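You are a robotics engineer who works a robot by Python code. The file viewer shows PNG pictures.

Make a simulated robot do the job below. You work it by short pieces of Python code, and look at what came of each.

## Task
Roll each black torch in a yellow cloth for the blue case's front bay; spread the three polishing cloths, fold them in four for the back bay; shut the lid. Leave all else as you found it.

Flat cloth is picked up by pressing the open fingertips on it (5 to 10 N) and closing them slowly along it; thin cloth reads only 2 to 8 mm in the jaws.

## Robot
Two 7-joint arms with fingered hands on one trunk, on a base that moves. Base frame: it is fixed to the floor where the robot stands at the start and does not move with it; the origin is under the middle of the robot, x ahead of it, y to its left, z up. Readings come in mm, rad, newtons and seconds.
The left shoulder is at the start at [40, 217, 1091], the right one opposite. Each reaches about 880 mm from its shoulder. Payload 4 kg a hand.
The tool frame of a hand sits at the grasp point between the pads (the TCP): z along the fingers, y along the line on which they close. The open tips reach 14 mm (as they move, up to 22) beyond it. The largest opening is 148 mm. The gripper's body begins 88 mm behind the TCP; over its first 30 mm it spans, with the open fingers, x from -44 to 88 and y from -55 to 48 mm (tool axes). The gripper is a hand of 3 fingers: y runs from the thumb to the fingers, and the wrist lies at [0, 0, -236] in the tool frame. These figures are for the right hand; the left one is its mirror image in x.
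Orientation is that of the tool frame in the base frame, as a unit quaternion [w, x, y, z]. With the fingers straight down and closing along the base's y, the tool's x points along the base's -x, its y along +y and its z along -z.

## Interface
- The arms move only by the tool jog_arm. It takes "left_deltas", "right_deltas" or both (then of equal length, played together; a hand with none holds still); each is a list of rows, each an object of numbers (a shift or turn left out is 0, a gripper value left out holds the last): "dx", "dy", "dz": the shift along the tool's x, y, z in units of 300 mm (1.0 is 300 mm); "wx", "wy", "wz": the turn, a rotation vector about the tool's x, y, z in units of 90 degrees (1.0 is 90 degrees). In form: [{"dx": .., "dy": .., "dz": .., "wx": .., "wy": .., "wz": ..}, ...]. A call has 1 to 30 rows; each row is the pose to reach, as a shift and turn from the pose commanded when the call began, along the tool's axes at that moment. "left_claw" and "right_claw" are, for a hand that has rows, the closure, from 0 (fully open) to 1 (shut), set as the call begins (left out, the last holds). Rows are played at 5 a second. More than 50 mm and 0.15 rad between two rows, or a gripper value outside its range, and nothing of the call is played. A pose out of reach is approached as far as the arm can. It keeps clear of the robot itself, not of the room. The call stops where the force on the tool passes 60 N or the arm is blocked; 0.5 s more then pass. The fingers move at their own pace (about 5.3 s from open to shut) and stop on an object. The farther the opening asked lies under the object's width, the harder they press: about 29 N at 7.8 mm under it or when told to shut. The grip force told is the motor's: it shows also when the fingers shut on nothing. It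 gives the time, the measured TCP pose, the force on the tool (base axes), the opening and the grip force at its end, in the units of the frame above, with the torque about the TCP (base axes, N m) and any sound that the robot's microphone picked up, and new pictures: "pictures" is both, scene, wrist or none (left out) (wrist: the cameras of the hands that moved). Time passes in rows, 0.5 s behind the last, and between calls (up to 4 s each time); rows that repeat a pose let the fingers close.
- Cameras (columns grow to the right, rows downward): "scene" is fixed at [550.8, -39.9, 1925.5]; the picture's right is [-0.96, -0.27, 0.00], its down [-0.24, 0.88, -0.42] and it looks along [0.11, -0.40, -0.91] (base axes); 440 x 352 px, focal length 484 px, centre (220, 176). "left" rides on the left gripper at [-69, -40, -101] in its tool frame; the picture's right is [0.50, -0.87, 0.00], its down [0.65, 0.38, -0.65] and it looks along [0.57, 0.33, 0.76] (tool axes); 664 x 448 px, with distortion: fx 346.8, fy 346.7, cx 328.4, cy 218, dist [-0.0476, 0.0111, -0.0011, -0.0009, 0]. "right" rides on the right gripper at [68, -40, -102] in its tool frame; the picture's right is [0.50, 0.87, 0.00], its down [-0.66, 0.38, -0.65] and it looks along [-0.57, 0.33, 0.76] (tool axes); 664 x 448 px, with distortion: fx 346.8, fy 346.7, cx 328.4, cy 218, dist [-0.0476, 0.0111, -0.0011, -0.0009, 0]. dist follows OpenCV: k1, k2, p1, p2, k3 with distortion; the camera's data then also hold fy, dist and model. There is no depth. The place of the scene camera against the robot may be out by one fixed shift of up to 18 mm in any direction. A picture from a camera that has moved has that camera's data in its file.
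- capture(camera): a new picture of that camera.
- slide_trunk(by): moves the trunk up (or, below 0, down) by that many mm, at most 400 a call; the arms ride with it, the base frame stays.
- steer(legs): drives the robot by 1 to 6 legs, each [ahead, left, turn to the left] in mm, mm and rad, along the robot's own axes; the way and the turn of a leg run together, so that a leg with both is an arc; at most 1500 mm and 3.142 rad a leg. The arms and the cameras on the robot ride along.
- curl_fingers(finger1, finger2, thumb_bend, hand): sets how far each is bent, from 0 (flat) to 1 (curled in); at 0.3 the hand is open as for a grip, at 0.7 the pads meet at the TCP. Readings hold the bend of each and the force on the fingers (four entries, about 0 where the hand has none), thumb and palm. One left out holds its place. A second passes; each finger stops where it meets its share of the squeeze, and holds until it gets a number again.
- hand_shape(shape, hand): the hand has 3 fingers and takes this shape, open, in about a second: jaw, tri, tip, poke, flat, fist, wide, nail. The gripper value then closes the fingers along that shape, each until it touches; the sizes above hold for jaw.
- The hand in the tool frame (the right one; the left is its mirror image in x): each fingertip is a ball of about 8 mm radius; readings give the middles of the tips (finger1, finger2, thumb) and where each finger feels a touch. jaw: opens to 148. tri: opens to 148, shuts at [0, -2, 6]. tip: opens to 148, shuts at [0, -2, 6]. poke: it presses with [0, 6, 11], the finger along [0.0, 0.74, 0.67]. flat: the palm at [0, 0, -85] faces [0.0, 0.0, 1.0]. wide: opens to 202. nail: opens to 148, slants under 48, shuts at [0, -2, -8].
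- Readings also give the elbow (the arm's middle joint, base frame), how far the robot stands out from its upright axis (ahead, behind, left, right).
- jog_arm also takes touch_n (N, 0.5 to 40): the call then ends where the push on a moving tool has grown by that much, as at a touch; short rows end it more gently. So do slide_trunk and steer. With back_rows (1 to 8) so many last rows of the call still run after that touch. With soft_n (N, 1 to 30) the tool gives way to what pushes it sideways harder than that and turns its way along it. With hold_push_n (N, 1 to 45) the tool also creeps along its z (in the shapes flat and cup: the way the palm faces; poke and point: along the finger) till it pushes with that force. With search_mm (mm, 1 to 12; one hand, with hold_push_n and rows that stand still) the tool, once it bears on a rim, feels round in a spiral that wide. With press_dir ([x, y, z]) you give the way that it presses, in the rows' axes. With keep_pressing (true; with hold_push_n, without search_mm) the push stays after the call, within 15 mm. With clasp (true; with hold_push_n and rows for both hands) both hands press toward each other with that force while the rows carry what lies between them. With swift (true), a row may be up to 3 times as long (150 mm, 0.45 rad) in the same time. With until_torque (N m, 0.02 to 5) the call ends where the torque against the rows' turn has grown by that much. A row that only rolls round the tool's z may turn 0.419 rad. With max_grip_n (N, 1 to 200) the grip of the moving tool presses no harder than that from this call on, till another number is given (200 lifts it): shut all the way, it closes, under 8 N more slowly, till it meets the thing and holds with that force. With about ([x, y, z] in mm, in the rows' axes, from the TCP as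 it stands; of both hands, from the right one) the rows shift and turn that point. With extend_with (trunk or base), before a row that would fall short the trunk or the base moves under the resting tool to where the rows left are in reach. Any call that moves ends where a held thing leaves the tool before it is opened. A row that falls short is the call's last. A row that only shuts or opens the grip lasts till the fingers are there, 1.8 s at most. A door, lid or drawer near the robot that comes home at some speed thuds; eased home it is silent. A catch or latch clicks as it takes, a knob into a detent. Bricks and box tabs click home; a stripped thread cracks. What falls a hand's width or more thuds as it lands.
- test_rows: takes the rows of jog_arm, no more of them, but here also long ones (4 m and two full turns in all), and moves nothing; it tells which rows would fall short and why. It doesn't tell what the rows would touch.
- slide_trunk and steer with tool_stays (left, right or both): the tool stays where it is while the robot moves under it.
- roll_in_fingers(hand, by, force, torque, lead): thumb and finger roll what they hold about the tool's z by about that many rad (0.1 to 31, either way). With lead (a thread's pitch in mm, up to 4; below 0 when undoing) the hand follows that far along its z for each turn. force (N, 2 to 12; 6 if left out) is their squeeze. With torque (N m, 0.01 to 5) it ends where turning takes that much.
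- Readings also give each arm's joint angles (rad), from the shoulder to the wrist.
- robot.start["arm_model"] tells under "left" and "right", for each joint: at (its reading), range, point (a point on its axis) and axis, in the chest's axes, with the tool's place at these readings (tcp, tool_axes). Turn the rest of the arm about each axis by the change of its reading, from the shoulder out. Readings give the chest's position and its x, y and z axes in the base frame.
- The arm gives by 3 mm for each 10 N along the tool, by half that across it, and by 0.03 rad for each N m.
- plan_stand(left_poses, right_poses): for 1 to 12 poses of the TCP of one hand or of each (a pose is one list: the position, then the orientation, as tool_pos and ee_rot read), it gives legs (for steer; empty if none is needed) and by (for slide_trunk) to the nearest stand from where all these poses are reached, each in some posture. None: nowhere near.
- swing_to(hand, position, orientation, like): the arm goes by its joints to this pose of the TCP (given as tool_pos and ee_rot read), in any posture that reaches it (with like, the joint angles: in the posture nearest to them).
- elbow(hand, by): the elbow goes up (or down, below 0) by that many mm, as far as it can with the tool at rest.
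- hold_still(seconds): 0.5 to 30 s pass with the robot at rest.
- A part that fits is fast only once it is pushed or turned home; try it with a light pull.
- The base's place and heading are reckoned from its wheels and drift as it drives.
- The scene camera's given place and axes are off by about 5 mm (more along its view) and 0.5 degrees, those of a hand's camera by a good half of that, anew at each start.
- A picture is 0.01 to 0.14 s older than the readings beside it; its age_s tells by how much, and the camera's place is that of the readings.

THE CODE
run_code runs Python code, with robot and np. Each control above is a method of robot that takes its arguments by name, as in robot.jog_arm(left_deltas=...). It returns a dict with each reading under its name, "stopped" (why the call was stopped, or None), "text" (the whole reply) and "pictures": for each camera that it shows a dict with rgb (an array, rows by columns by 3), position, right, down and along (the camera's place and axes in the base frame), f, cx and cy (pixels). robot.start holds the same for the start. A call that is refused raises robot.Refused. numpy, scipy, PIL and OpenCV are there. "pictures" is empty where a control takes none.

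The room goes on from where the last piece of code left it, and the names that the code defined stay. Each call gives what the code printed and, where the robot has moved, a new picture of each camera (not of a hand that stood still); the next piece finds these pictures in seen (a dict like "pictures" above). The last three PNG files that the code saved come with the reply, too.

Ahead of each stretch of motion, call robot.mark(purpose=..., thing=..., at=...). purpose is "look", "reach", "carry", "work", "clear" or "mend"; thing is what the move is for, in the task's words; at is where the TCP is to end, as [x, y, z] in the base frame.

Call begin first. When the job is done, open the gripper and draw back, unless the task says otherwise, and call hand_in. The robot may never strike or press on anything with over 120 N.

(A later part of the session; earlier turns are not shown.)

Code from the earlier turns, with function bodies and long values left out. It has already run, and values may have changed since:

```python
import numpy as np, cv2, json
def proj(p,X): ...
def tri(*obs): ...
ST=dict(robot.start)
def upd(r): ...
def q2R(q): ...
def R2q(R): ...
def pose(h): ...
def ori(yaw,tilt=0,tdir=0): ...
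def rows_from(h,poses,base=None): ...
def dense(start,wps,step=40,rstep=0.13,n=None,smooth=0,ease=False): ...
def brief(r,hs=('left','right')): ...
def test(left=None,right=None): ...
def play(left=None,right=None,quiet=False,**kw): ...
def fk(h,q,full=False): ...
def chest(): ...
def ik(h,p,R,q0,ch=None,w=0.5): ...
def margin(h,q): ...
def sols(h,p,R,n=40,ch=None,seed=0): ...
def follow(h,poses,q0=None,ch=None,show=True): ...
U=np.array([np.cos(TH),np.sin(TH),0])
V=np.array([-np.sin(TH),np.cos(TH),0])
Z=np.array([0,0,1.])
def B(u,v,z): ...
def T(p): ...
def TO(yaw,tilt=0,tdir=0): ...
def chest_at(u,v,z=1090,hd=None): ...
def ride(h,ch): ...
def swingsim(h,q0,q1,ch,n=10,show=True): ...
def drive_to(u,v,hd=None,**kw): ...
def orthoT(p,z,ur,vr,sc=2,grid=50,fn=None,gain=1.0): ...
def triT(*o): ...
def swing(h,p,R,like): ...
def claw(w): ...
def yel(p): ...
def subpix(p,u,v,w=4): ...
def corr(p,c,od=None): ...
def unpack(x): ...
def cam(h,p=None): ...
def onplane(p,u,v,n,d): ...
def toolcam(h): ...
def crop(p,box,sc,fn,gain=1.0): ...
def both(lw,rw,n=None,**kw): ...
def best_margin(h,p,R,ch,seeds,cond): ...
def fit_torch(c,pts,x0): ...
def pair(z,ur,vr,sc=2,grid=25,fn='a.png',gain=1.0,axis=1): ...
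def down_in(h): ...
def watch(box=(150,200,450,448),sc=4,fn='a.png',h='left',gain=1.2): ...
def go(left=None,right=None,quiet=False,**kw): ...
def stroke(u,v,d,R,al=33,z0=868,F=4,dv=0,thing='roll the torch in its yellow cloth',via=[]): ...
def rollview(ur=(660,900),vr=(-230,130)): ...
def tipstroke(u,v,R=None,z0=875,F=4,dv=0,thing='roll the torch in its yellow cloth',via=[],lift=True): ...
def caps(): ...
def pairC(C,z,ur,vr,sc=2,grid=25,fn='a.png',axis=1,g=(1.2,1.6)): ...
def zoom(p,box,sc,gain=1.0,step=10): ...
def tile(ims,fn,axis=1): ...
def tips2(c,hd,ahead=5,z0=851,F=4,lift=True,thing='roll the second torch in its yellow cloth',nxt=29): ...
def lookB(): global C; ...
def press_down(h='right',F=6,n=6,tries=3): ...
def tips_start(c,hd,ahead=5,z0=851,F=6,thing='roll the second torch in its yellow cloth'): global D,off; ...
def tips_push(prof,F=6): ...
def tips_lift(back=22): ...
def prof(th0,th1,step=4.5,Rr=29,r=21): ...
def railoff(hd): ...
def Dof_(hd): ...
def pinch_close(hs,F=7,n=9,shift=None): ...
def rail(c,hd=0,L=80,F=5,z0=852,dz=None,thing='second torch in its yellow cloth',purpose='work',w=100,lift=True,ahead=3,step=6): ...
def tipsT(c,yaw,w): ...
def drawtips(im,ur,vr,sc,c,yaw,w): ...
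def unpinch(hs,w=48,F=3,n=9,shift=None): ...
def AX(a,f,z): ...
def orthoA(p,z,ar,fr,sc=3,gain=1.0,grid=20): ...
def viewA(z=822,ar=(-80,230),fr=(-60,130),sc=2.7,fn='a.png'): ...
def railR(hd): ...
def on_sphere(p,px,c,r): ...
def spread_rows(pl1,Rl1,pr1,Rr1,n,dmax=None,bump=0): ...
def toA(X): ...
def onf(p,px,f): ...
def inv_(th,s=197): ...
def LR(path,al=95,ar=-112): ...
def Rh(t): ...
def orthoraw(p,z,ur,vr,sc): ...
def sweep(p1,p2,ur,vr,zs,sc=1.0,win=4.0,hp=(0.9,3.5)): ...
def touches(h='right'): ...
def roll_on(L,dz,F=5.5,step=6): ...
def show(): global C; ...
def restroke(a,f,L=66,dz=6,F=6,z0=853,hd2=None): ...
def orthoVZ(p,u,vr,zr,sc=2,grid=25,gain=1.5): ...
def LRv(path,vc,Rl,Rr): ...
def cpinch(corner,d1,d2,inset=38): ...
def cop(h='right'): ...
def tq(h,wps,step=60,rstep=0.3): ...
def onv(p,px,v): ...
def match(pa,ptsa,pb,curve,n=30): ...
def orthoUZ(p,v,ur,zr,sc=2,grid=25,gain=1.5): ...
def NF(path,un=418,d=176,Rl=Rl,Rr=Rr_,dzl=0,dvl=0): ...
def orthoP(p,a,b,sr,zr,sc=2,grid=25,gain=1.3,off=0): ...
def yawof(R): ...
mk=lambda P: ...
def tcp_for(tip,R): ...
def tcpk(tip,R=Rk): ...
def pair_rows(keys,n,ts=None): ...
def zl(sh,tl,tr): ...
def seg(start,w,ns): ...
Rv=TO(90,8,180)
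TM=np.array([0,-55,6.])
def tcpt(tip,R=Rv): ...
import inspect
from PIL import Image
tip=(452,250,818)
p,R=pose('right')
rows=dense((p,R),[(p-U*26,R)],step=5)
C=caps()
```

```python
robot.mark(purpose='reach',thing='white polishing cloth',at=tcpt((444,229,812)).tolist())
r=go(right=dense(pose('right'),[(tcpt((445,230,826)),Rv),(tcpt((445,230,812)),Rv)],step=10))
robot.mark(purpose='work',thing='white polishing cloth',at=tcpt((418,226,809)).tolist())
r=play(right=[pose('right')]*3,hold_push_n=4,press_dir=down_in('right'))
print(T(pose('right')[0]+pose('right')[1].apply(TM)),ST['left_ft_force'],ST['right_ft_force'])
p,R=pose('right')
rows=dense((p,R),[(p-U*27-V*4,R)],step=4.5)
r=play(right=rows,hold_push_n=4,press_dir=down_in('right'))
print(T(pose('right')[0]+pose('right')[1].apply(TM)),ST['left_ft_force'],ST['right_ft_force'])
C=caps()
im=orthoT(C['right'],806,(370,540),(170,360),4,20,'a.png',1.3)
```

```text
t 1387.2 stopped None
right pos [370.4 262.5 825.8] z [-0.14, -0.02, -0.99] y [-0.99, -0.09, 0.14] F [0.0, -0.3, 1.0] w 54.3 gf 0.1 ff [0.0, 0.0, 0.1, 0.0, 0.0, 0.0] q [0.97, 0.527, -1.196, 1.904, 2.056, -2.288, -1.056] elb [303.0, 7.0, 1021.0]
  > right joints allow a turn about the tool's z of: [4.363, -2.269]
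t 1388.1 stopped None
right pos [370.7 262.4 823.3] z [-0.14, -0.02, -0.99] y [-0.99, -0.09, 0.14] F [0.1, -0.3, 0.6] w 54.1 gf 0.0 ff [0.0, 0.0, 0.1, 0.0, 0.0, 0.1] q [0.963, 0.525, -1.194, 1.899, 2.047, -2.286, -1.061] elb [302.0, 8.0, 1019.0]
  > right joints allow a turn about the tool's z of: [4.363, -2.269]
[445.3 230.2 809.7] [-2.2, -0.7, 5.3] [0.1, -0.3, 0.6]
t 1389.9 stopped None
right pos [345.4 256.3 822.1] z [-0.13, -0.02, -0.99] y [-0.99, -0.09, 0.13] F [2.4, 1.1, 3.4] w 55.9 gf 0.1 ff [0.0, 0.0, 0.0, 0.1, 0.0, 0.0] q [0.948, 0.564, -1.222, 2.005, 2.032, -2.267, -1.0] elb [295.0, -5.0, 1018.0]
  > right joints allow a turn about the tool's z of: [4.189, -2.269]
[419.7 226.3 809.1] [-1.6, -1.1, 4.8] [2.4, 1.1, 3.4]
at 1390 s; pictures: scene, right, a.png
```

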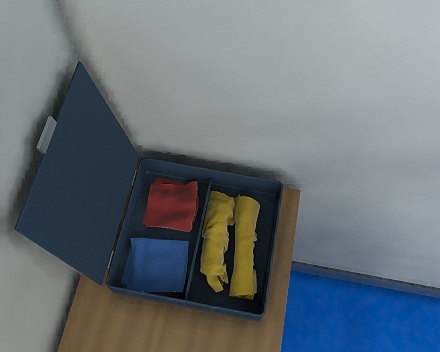

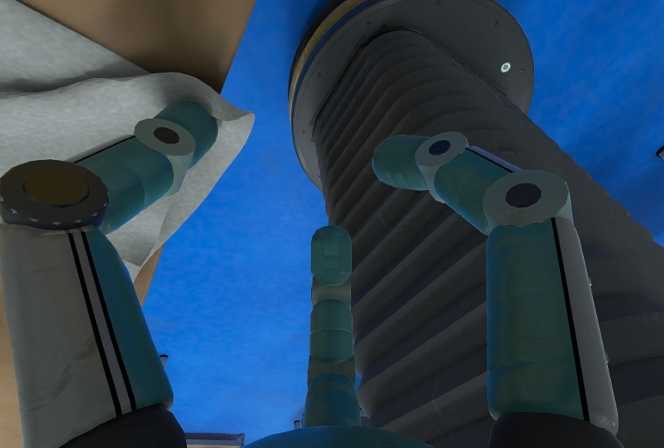

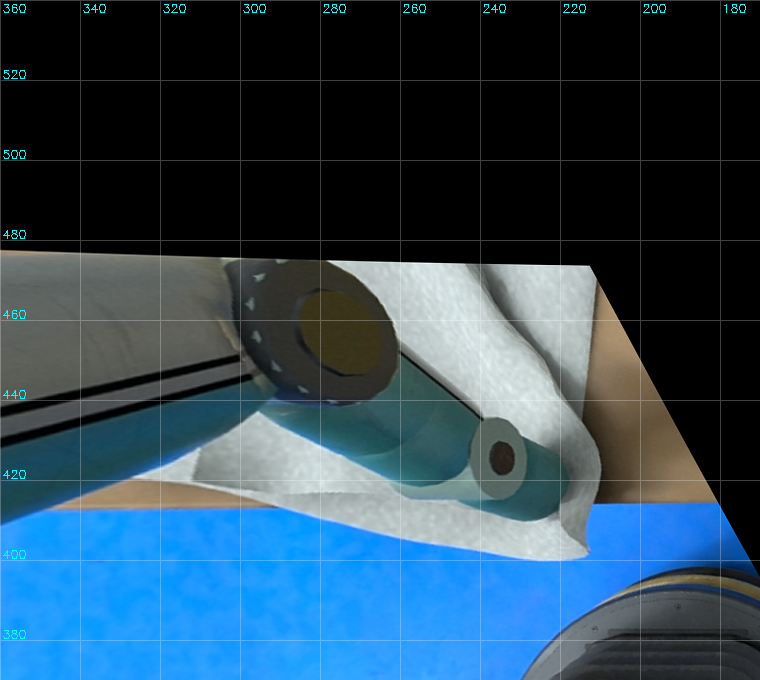

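```python
robot.mark(purpose='clear',thing='white polishing cloth',at=tcpt((430,215,890)).tolist())
r=go(right=dense(pose('right'),[(tcpt((418,226,830)),Rv),(tcpt((430,215,890)),Rv)],step=20,smooth=1))
C=caps()
pairC(C,805,(370,690),(150,380),3,20,'a.png',g=(1.2,1.3))
print(ST['left_ft_force'])
```

```text
t 1391.5 stopped None
right pos [355.5 245.8 902.4] z [-0.14, -0.01, -0.99] y [-0.99, -0.08, 0.14] F [0.5, -0.1, -0.1] w 54.3 gf 0.0 ff [0.0, 0.0, 0.0, 0.0, 0.1, 0.0] q [1.175, 0.613, -1.251, 2.053, 2.29, -2.283, -0.918] elb [321.0, -19.0, 1086.0]
  > right joints allow a turn about the tool's z of: [4.712, -2.443]
[-2.3, -1.5, 4.8]
at 1391 s; pictures: scene, right, a.png
```

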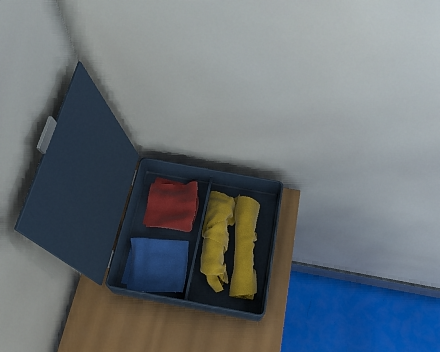

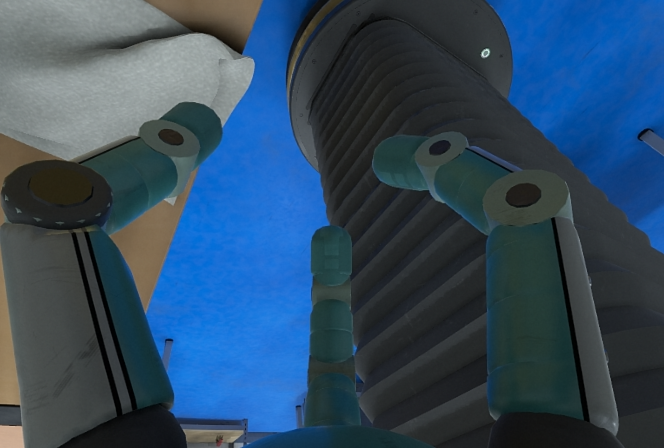

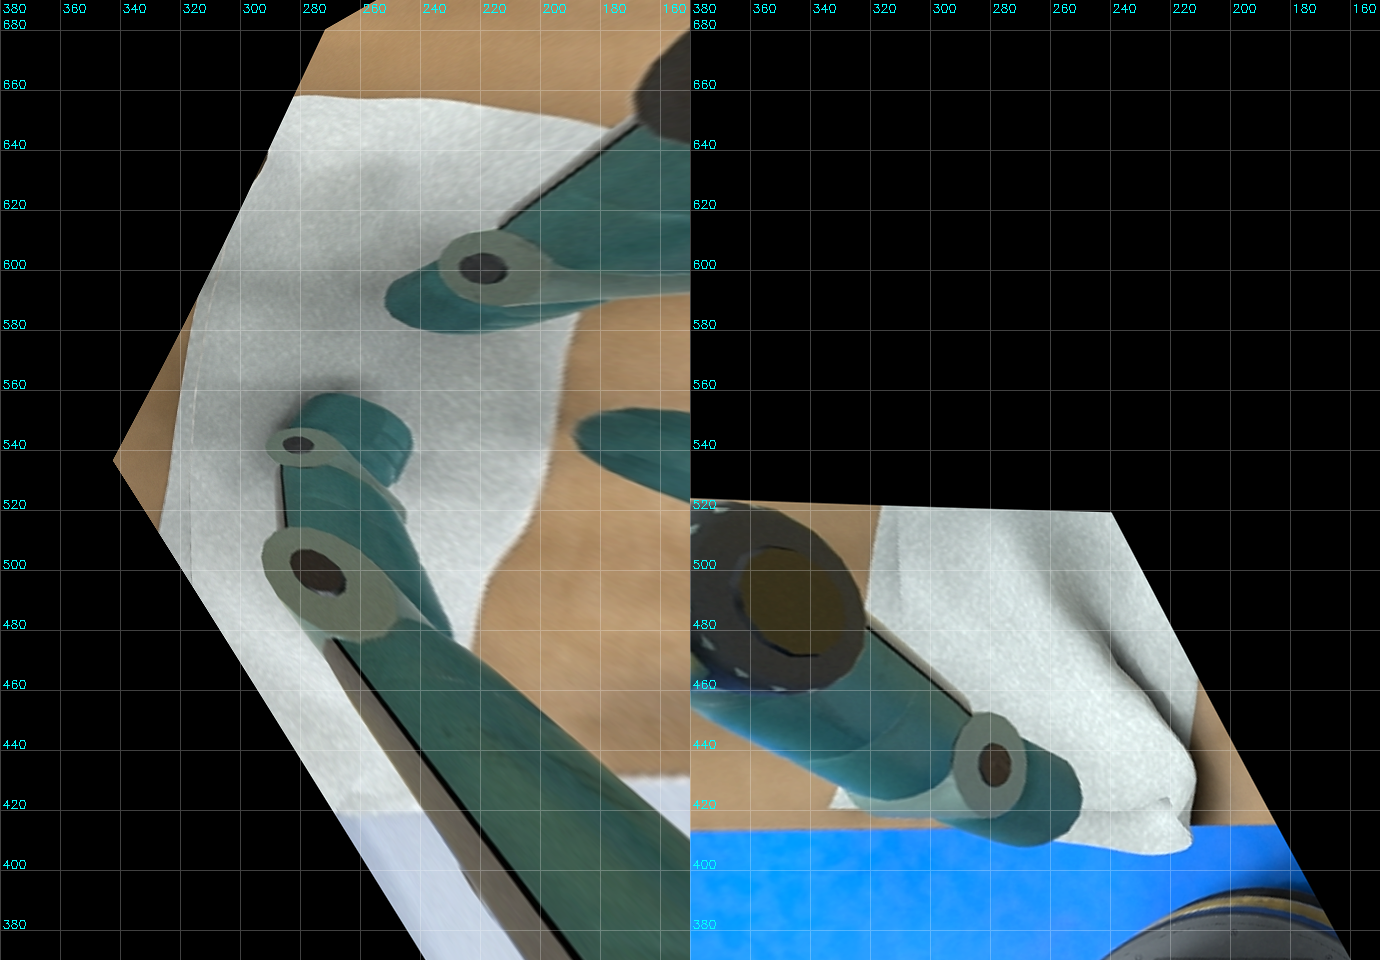

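```python
Rw=TO(100,35,-85)
pl,Rl=pose('left')
lw=[(pl+Z*30+V*8,Rl),(B(520,380,915),Rw),(B(440,470,945),Rw)]
rw=[(tcpt((440,235,880)),Rv),(tcpt((466,266,840)),Rv),(tcpt((468,268,814)),Rv)]
l,r_=both(lw,rw,n=11,smooth=1)
t=test(l,r_)
if 'every row' in t['text']:
    robot.mark(purpose='reach',thing='white polishing cloth',at=rw[-1][0].tolist())
    r=go(l,r_)
C=caps()
pairC(C,803,(370,690),(150,380),3,20,'a.png',g=(1.2,1.3))
```

```text
every row is in reach
left fingertips at the last pose, as now bent (base frame): [[382.0, 515.0, 926.0], [391.0, 483.0, 949.0], [420.0, 507.0, 936.0]]
right fingertips at the last pose, as now bent (base frame): [[378.0, 278.0, 822.0], [374.0, 324.0, 822.0], [442.0, 306.0, 813.0]]
t 1394.9 stopped None
left pos [396.9 505.8 942.6] z [0.1, -0.56, -0.82] y [-0.97, -0.24, 0.05] F [-0.5, -1.1, 0.1] w 28.9 gf 0.1 ff [0.0, 0.0, 0.0, 0.0, 0.0, 0.0] q [1.232, 0.88, -1.311, 2.011, -1.885, 1.286, 0.86] elb [195.0, 857.0, 1121.0]
right pos [390.5 301.9 826.1] z [-0.15, -0.02, -0.99] y [-0.99, -0.08, 0.15] F [0.6, 0.1, 0.9] w 54.3 gf 0.0 ff [0.0, 0.0, 0.1, 0.0, 0.0, 0.0] q [1.005, 0.412, -1.206, 1.766, 2.051, -2.292, -1.065] elb [319.0, 47.0, 1022.0]
  > left joints allow a turn about the tool's z of: [3.84, -2.793]
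  > right joints allow a turn about the tool's z of: [4.363, -2.269]
at 1395 s; pictures: scene, right, left, a.png
```

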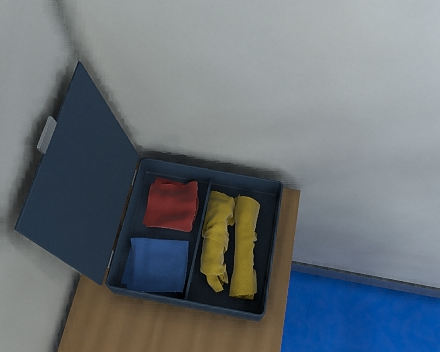

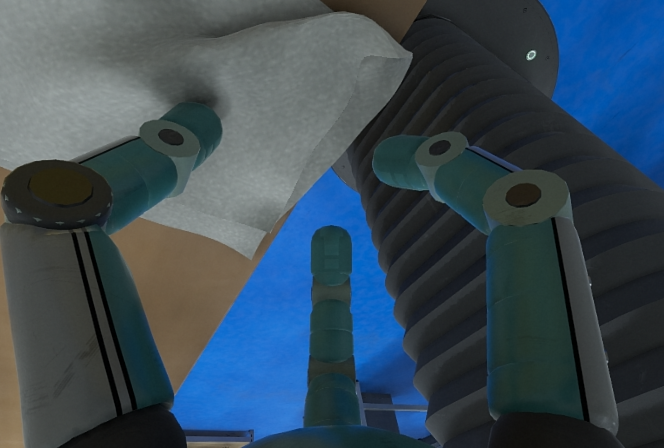

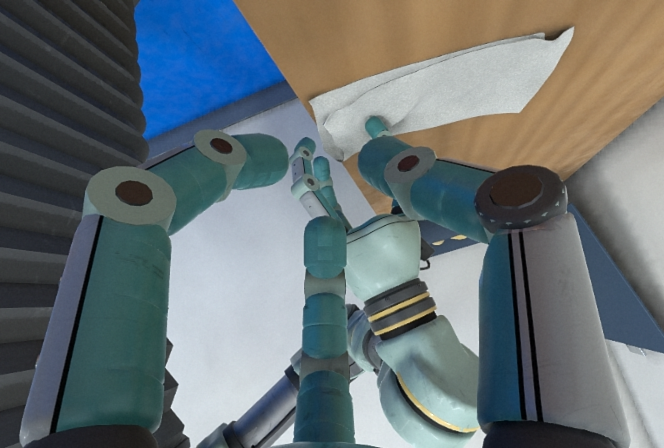

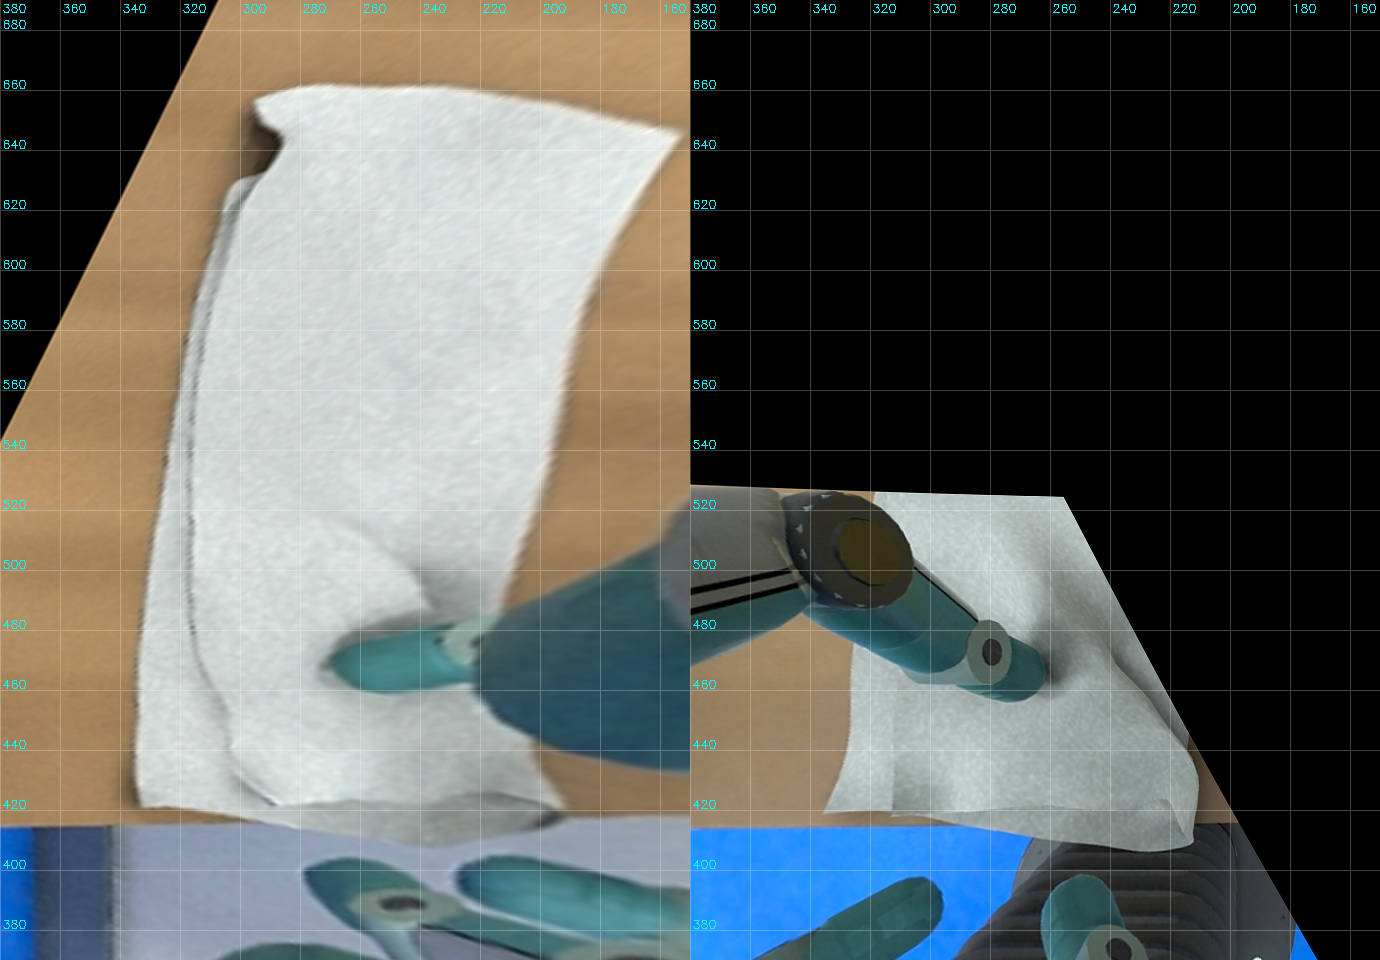

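```python
robot.mark(purpose='work',thing='white polishing cloth',at=tcpt((420,266,809)).tolist())
r=play(right=[(tcpt((468,268,810)),Rv)]*4,hold_push_n=4,press_dir=down_in('right'))
p,R=pose('right')
rows=dense((p,R),[(p-U*48-V*3,R)],step=7)
r=play(right=rows,hold_push_n=4,press_dir=down_in('right'))
print(T(pose('right')[0]+pose('right')[1].apply(TM)),ST['right_ft_force'])
C=caps()
pairC(C,803,(340,660),(150,380),3,20,'a.png',g=(1.2,1.3))
Image.fromarray(C['left']['rgb']).save('l.png')
```

```text
t 1396.0 stopped None
right pos [389.8 302.3 822.1] z [-0.13, -0.01, -0.99] y [-0.99, -0.09, 0.13] F [0.8, -0.9, 3.1] w 53.8 gf 0.2 ff [0.1, 0.0, 0.1, 0.0, 0.1, 0.0] q [0.986, 0.415, -1.194, 1.775, 2.023, -2.285, -1.084] elb [316.0, 46.0, 1017.0]
  > right joints allow a turn about the tool's z of: [4.363, -2.094]
t 1398.0 stopped None
right pos [343.1 295.5 821.6] z [-0.13, -0.01, -0.99] y [-0.99, -0.09, 0.13] F [0.8, 0.4, 3.6] w 54.9 gf 0.0 ff [0.0, 0.0, 0.0, 0.1, 0.0, 0.0] q [0.974, 0.471, -1.26, 1.967, 2.016, -2.251, -0.951] elb [308.0, 27.0, 1016.0]
  > right joints allow a turn about the tool's z of: [4.189, -2.269]
[420.8 265.7 808.7] [0.8, 0.4, 3.6]
at 1398 s; pictures: scene, right, a.png, l.png
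```

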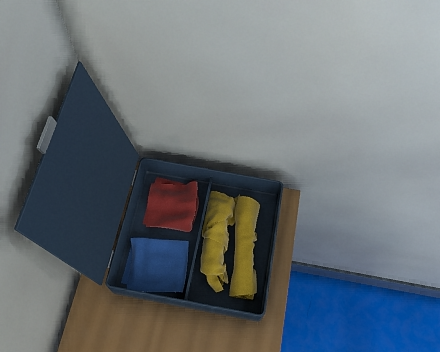

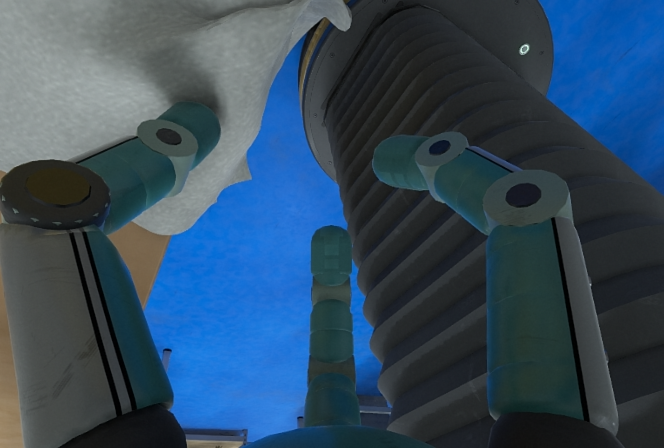

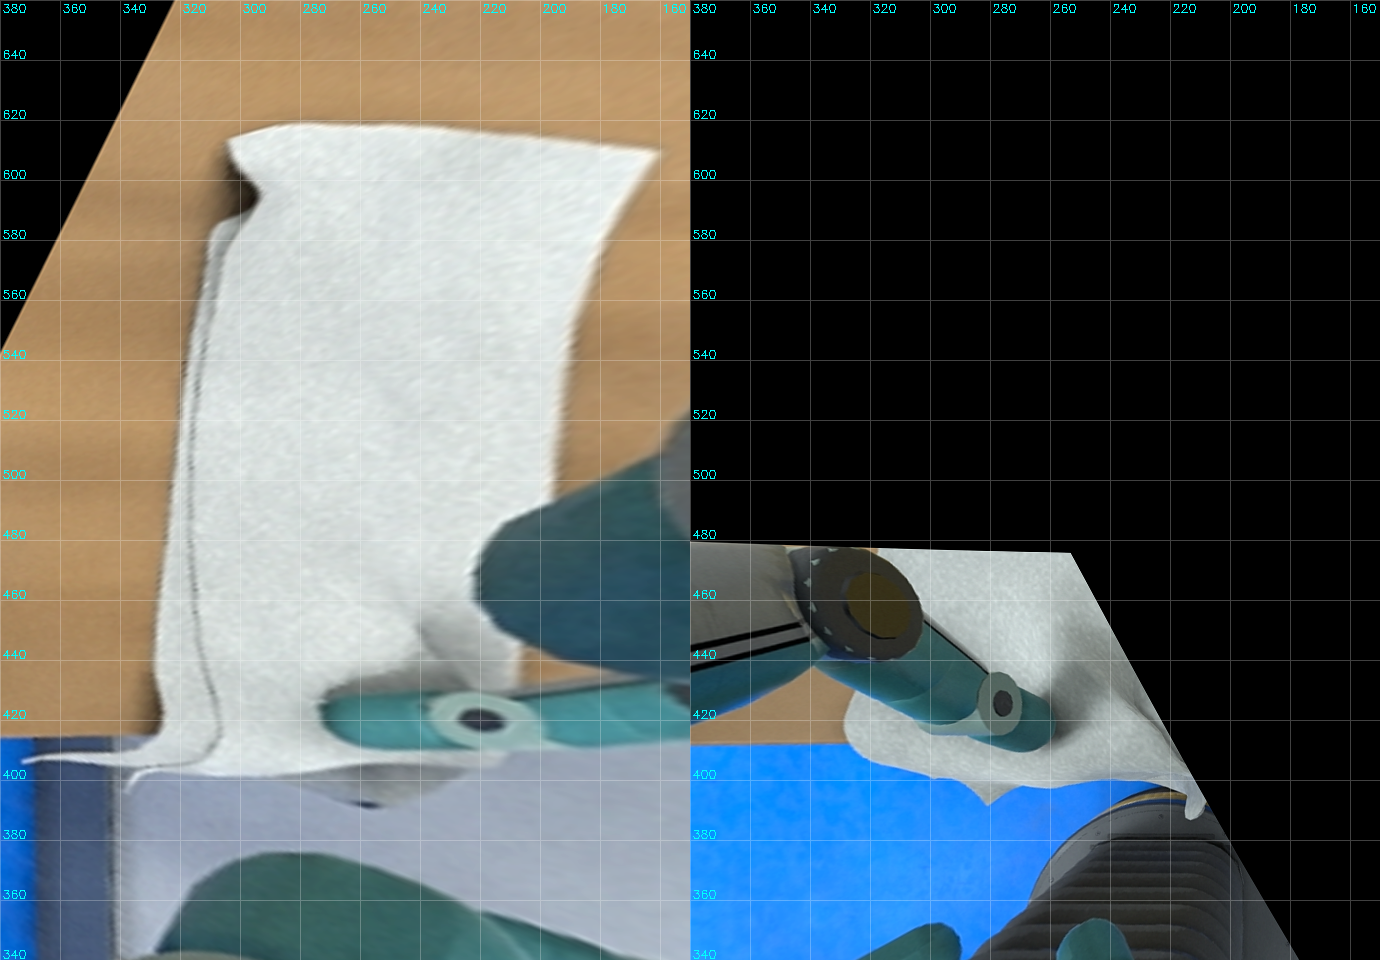

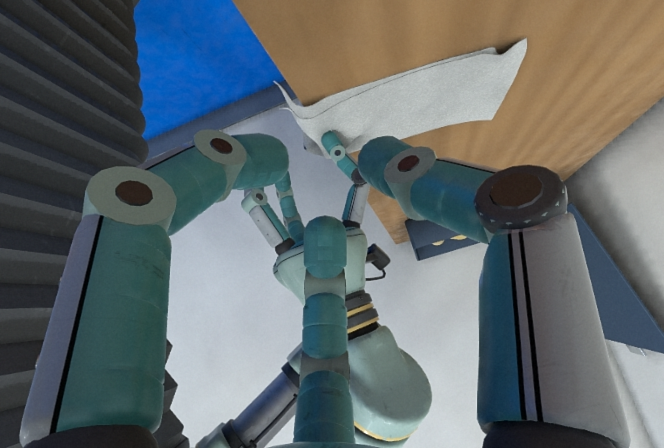

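```python
Rs=TO(90,47,0)
vs=268
rw=[(tcpt((420,266,835)),Rv),(B(350,vs,850),TO(90,15,0)),(B(345,vs,812),TO(90,38,0))]
rows=dense(pose('right'),rw,step=30,smooth=1)
t=test(None,rows)
if 'every row' in t['text']:
    robot.mark(purpose='reach',thing='white polishing cloth',at=B(345,vs,812).tolist())
    r=go(right=rows)
    r=upd(robot.curl_fingers(finger1=.68,finger2=.68,thumb_bend=.14,hand='right'))
C=caps()
a=orthoUZ(C['left'],320,(330,480),(720,860),4,10,1.2)
b=orthoUZ(C['left'],268,(330,480),(720,860),4,10,1.2)
Image.fromarray(np.concatenate([a,b],1)).save('a.png')
Image.fromarray(C['right']['rgb']).save('r.png');Image.fromarray(C['left']['rgb']).save('l.png')
print(ST['right_fingertips'])
```

```text
every row is in reach
right fingertips at the last pose, as now bent (base frame): [[315.0, 273.0, 798.0], [311.0, 319.0, 797.0], [366.0, 300.0, 838.0]]
t 1400.7 stopped None
right pos [320.3 296.2 810.4] z [0.61, 0.04, -0.79] y [-0.79, -0.07, -0.61] F [-0.5, -0.1, -1.0] w 54.1 gf 0.1 ff [0.1, 0.0, 0.0, 0.0, 0.0, 0.1] q [0.763, 0.476, -1.627, 2.424, 1.105, -2.545, -0.468] elb [256.0, 22.0, 953.0]
  > right joints allow a turn about the tool's z of: [2.967, -3.142]
[[9.7, 6.7, 6.4], [-10.2, 7.0, 6.4], [0.3, -94.0, 0.3]]
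at 1402 s; pictures: scene, right, a.png, r.png, l.png
```

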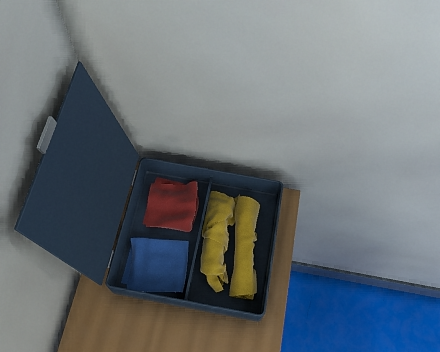

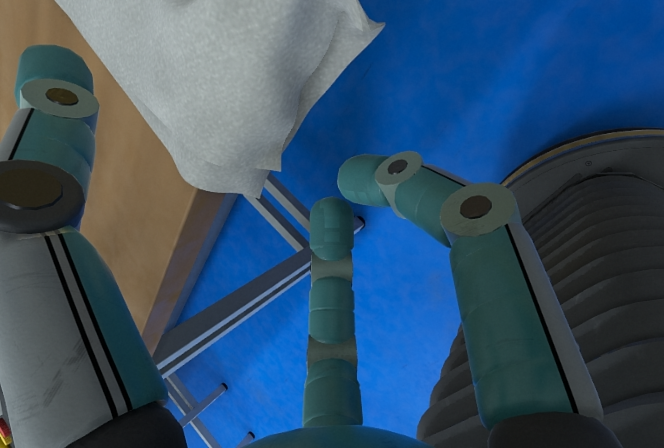

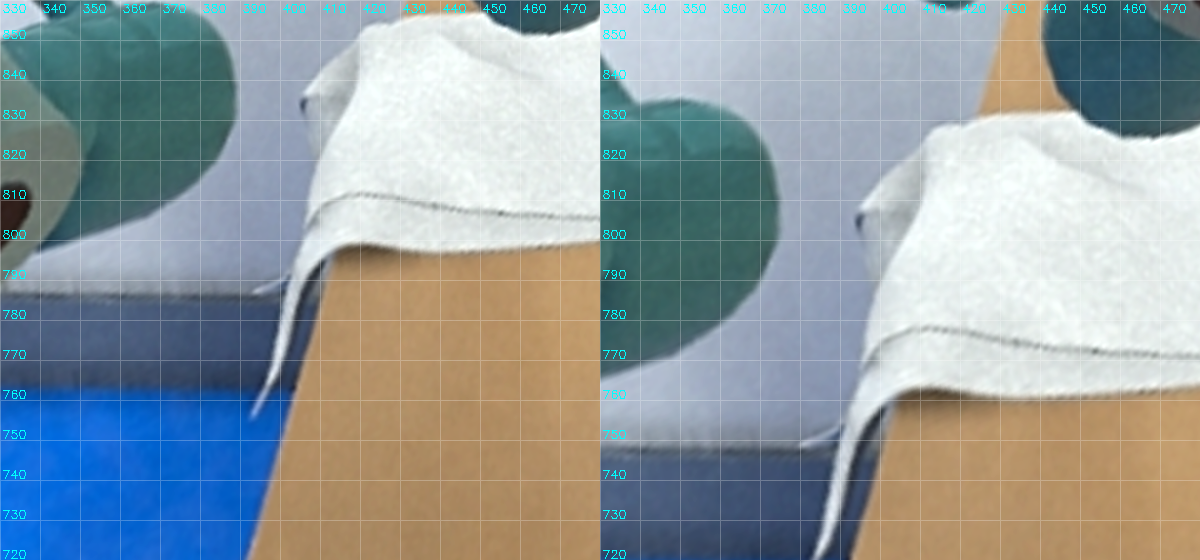

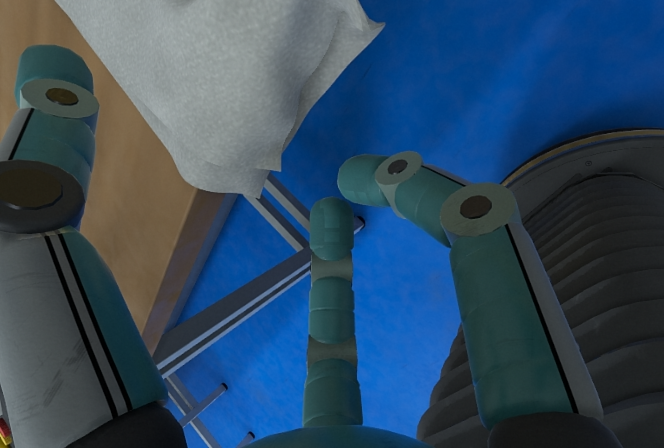

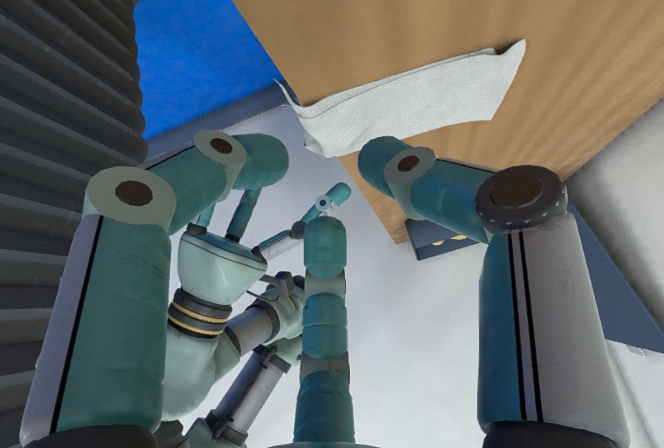

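```python
print(triT((C['left'],275.5,80.5),(C['right'],257,199)))
print(triT((C['left'],305,149),(C['right'],384,25)))
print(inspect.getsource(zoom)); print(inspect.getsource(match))
a=zoom(C['left'],(260,65,370,175),7,1.1,10)
b=zoom(C['right'],(200,0,400,210),4,1.6,20)
print(type(a))
tile([a,b],'a.png')
```

```text
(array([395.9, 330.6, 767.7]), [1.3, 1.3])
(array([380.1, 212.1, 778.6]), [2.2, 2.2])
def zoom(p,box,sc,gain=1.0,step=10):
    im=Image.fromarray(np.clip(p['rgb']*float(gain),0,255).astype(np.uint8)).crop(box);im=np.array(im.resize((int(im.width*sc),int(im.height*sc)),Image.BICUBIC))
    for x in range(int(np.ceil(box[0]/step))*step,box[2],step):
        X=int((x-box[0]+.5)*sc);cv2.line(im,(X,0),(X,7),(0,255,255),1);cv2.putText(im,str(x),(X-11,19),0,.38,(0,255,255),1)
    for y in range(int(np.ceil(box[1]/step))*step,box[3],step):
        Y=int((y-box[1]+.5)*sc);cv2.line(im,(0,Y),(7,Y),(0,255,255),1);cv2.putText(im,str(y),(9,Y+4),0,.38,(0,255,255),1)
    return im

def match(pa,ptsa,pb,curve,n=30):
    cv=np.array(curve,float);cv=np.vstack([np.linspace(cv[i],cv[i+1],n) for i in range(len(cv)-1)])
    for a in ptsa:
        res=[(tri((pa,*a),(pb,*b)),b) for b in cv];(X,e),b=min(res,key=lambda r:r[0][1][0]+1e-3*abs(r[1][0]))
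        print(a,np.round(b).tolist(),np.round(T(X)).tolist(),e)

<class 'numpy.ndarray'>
at 1402 s; pictures: a.png
```

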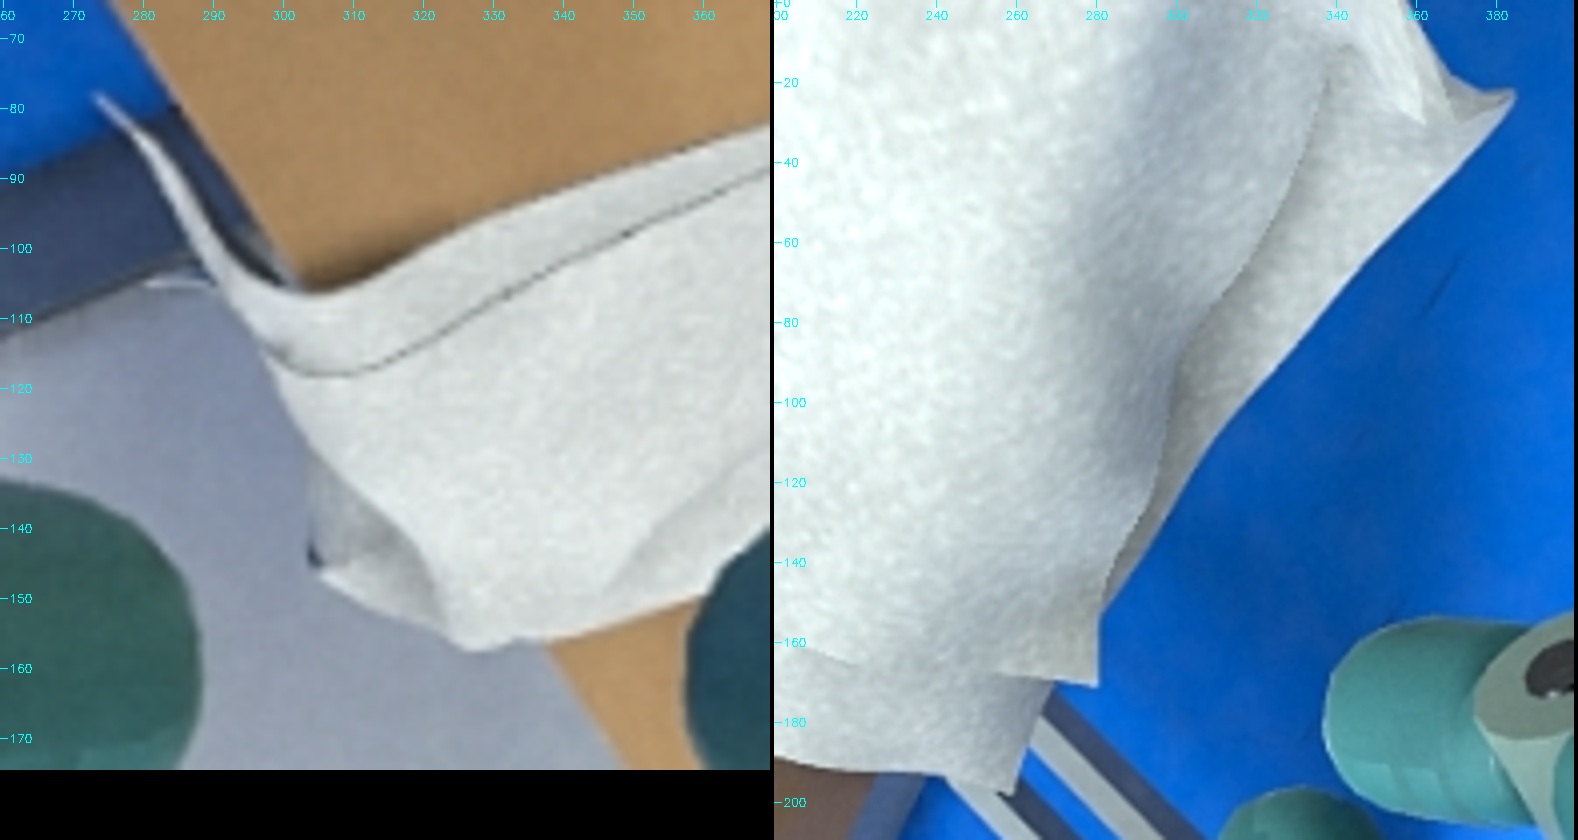

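```python
vs=270
rw=[(B(350,vs,775),Rs),(B(360,vs,756),Rs),(B(380,vs,753),Rs),(B(400,vs,755),Rs),(B(402,vs,764),Rs),(B(399,vs,772),Rs),(B(398,vs,785),Rs)]
rows=dense(pose('right'),rw,step=12)
t=test(None,rows)
if 'every row' in t['text']:
    robot.mark(purpose='reach',thing='white polishing cloth',at=B(398,vs,785).tolist())
    r=go(right=rows)
C=caps()
b=orthoUZ(C['left'],270,(330,480),(720,860),4,10,1.2)
Image.fromarray(b).save('a.png')
Image.fromarray(C['left']['rgb']).save('l.png')
```

```text
every row is in reach
right fingertips at the last pose, as now bent (base frame): [[374.0, 293.0, 776.0], [373.0, 313.0, 777.0], [437.0, 309.0, 854.0]]
t 1404.8 stopped None
right pos [372.9 302.6 785.1] z [0.73, 0.06, -0.68] y [-0.68, -0.06, -0.73] F [-1.0, -0.4, -1.7] w 96.7 gf 0.0 ff [0.0, 0.1, 0.0, 0.0, 0.0, 0.1] q [0.895, 0.478, -1.845, 2.239, 0.712, -2.187, -0.571] elb [282.0, 22.0, 981.0]
  > right joints allow a turn about the tool's z of: [3.316, -3.142]
at 1405 s; pictures: scene, right, a.png, l.png
```

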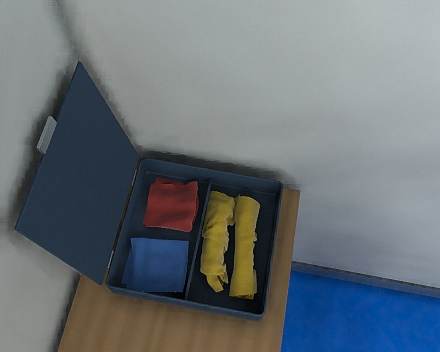

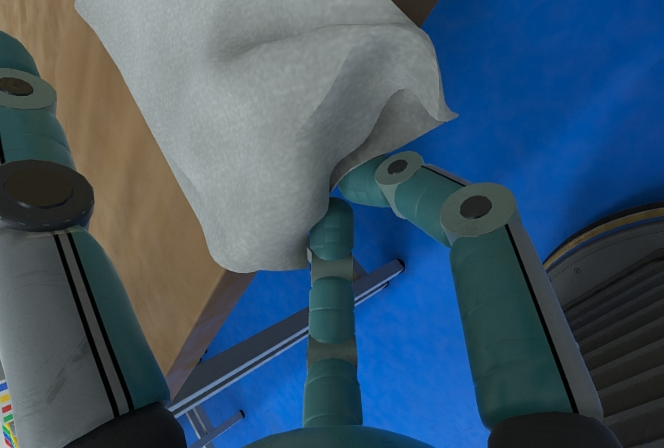

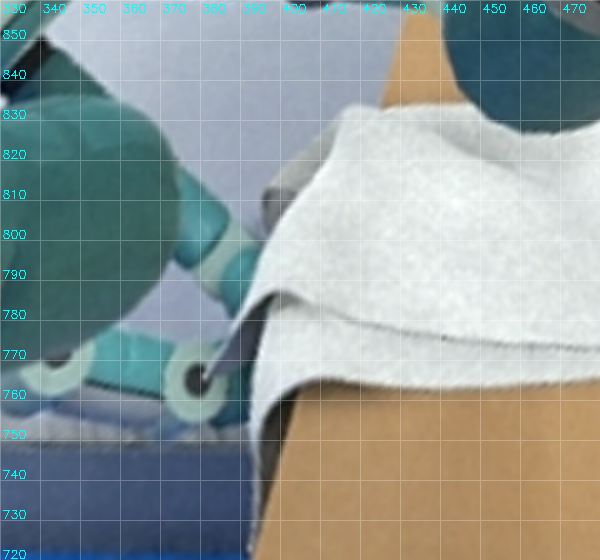

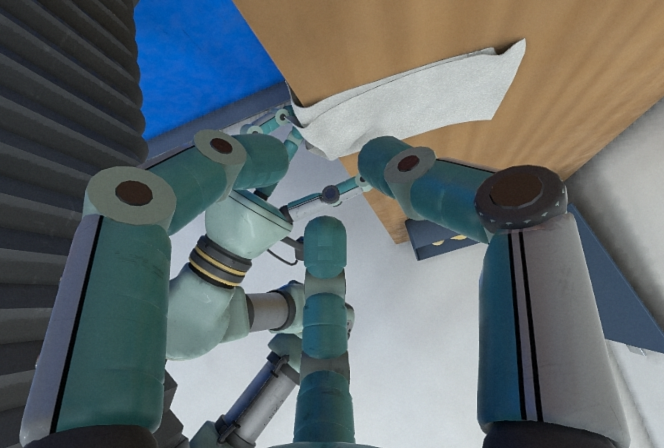

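```python
a=zoom(C['left'],(240,70,350,175),7,1.1,10)
b=zoom(C['right'],(230,60,470,290),4,1.7,20)
tile([a,b],'a.png')
```

```text
at 1405 s; pictures: a.png
```

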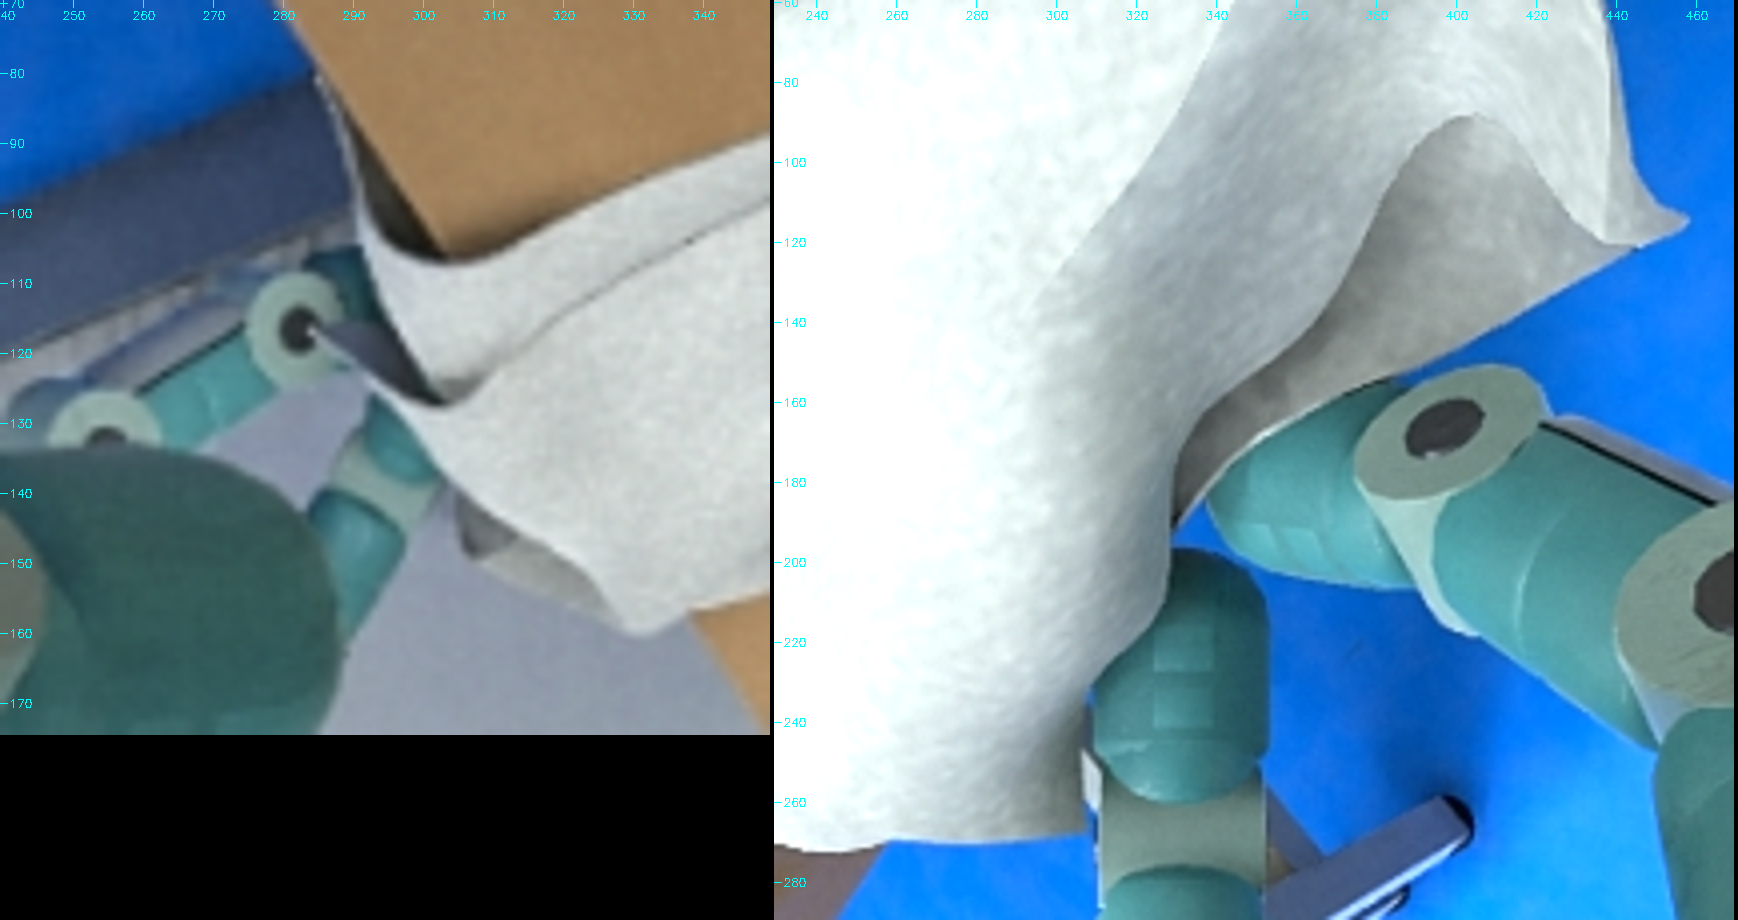

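```python
TT=np.array([0.3,-94,0.3])
print(T(Rs.apply(TT)))
rw=[(B(396,vs,762),Rs),(B(384,vs-2,752),Rs),(B(379,vs-3,743),Rs)]
rows=dense(pose('right'),rw,step=12)
t=test(None,rows+[(B(360,vs-3,738),Rs)])
if 'every row' in t['text']:
    robot.mark(purpose='mend',thing='white polishing cloth',at=B(362,vs-3,740).tolist())
    r=go(right=rows)
    r=play(right=[pose('right')]*4,hold_push_n=3.5,press_dir=down_in('right'))
    p,R=pose('right');print(T(p+R.apply(TT)))
C=caps()
Image.fromarray(C['left']['rgb']).save('l.png')
```

```text
[64.3 -0.3 68.5]
every row is in reach
right fingertips at the last pose, as now bent (base frame): [[338.0, 287.0, 729.0], [336.0, 307.0, 729.0], [402.0, 303.0, 817.0]]
t 1406.8 stopped None
right pos [355.6 299.1 743.3] z [0.73, 0.06, -0.68] y [-0.68, -0.06, -0.73] F [-0.6, -0.6, -0.6] w 97.0 gf 0.1 ff [0.0, 0.0, 0.0, 0.1, 0.1, 0.1] q [0.833, 0.468, -1.922, 2.154, 0.571, -2.107, -0.555] elb [267.0, 24.0, 963.0]
  > right joints allow a turn about the tool's z of: [2.793, -3.142]
t 1408.0 stopped None
right pos [355.5 298.9 736.7] z [0.73, 0.06, -0.68] y [-0.68, -0.06, -0.73] F [-0.5, -0.3, -0.9] w 95.7 gf 0.1 ff [0.0, 0.0, 0.1, 0.1, 0.1, 0.0] q [0.831, 0.466, -1.934, 2.133, 0.553, -2.086, -0.557] elb [266.0, 25.0, 962.0]
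  > right joints allow a turn about the tool's z of: [2.443, -3.142]
[443.9 267.6 805.2]
at 1408 s; pictures: scene, right, l.png
```

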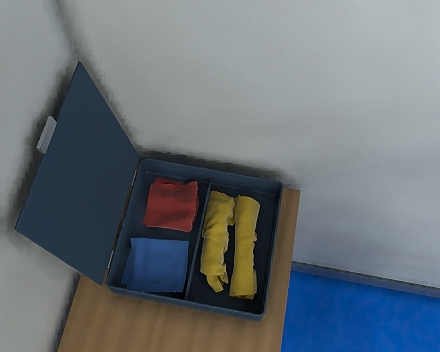

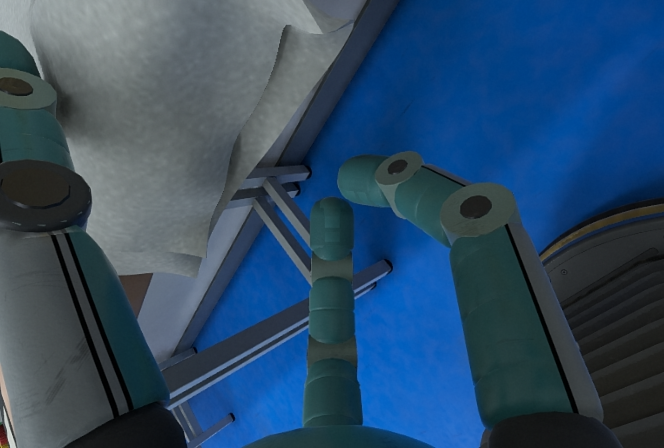

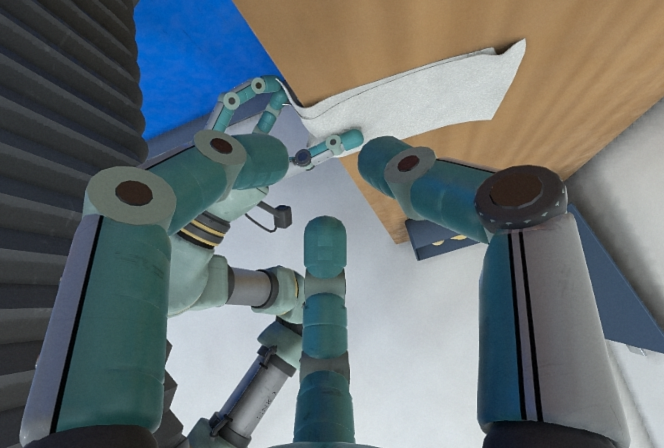

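```python
p,R=pose('right');print([T(p+R.apply(t)) for t in ST['right_fingertips']],ST['right_fingertips'])
print(r['text'])
a=zoom(C['left'],(270,90,390,185),8,1.1,10)
b=zoom(C['right'],(0,0,240,290),3,1.7,20)
tile([a,b],'a.png')
```

```text
[array([379.7, 257.9, 727.5]), array([379.5, 277.8, 727.2]), array([446.4, 268.5, 816.7])] [[9.7, 6.7, 6.4], [-10.2, 7.0, 6.4], [-0.5, -104.1, -5.7]]
t: 1408.0
left_tool_pos: [397.2, 505.2, 942.3]
left_ee_rot: [0.202, 0.756, -0.581, 0.223]
left_ft_force: [-1.0, -1.3, -0.1]
left_mean force: [-1.12, -1.15, -0.1]
left_ft_torque: [0.2, -0.14, 0.11]
left_gripper_width: 28.9
left_gripper_force: 0.1
left_shape: jaw
left_bend: [0.61, 0.62, 0.62]
left_finger forces: [0.1, 0.0, 0.1, 0.0, 0.1, 0.0]
left_fingertips: [[-21.8, 11.6, 6.2], [19.5, 10.7, 6.4], [0.1, -22.7, 6.2]]
left_joint angles: [1.232, 0.876, -1.311, 2.005, -1.885, 1.285, 0.859]
left_elbow: [196.0, 856.0, 1120.0]
right_tool_pos: [355.5, 298.9, 736.7]
right_ee_rot: [-0.293, 0.676, -0.619, 0.27]
right_ft_force: [-0.5, -0.3, -0.9]
right_mean force: [-0.49, -0.37, -0.67]
right_ft_torque: [0.01, -0.17, 0.07]
right_gripper_width: 95.7
right_gripper_force: 0.1
right_shape: fingers
right_bend: [0.68, 0.68, 0.21]
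right_finger forces: [0.0, 0.0, 0.1, 0.1, 0.1, 0.0]
right_fingertips: [[9.7, 6.7, 6.4], [-10.2, 7.0, 6.4], [-0.5, -104.1, -5.7]]
right_joint angles: [0.831, 0.466, -1.934, 2.133, 0.553, -2.086, -0.557]
right_elbow: [266.0, 25.0, 962.0]
right joints allow a turn about the tool's z of: [2.443, -3.142]
trunk travel left (down, up): [-369.0, 137.0]
robot x, y, heading: [-46.4, 355.2, 0.083]
stands out: [520.0, 280.0, 550.0, 420.0]
chest position: [-41.8, 355.8, 1197.5]
chest axes: [[0.9964, 0.0851, -0.0039], [-0.0851, 0.9964, -0.0006], [0.0038, 0.001, 1.0]]
at 1408 s; pictures: a.png
```

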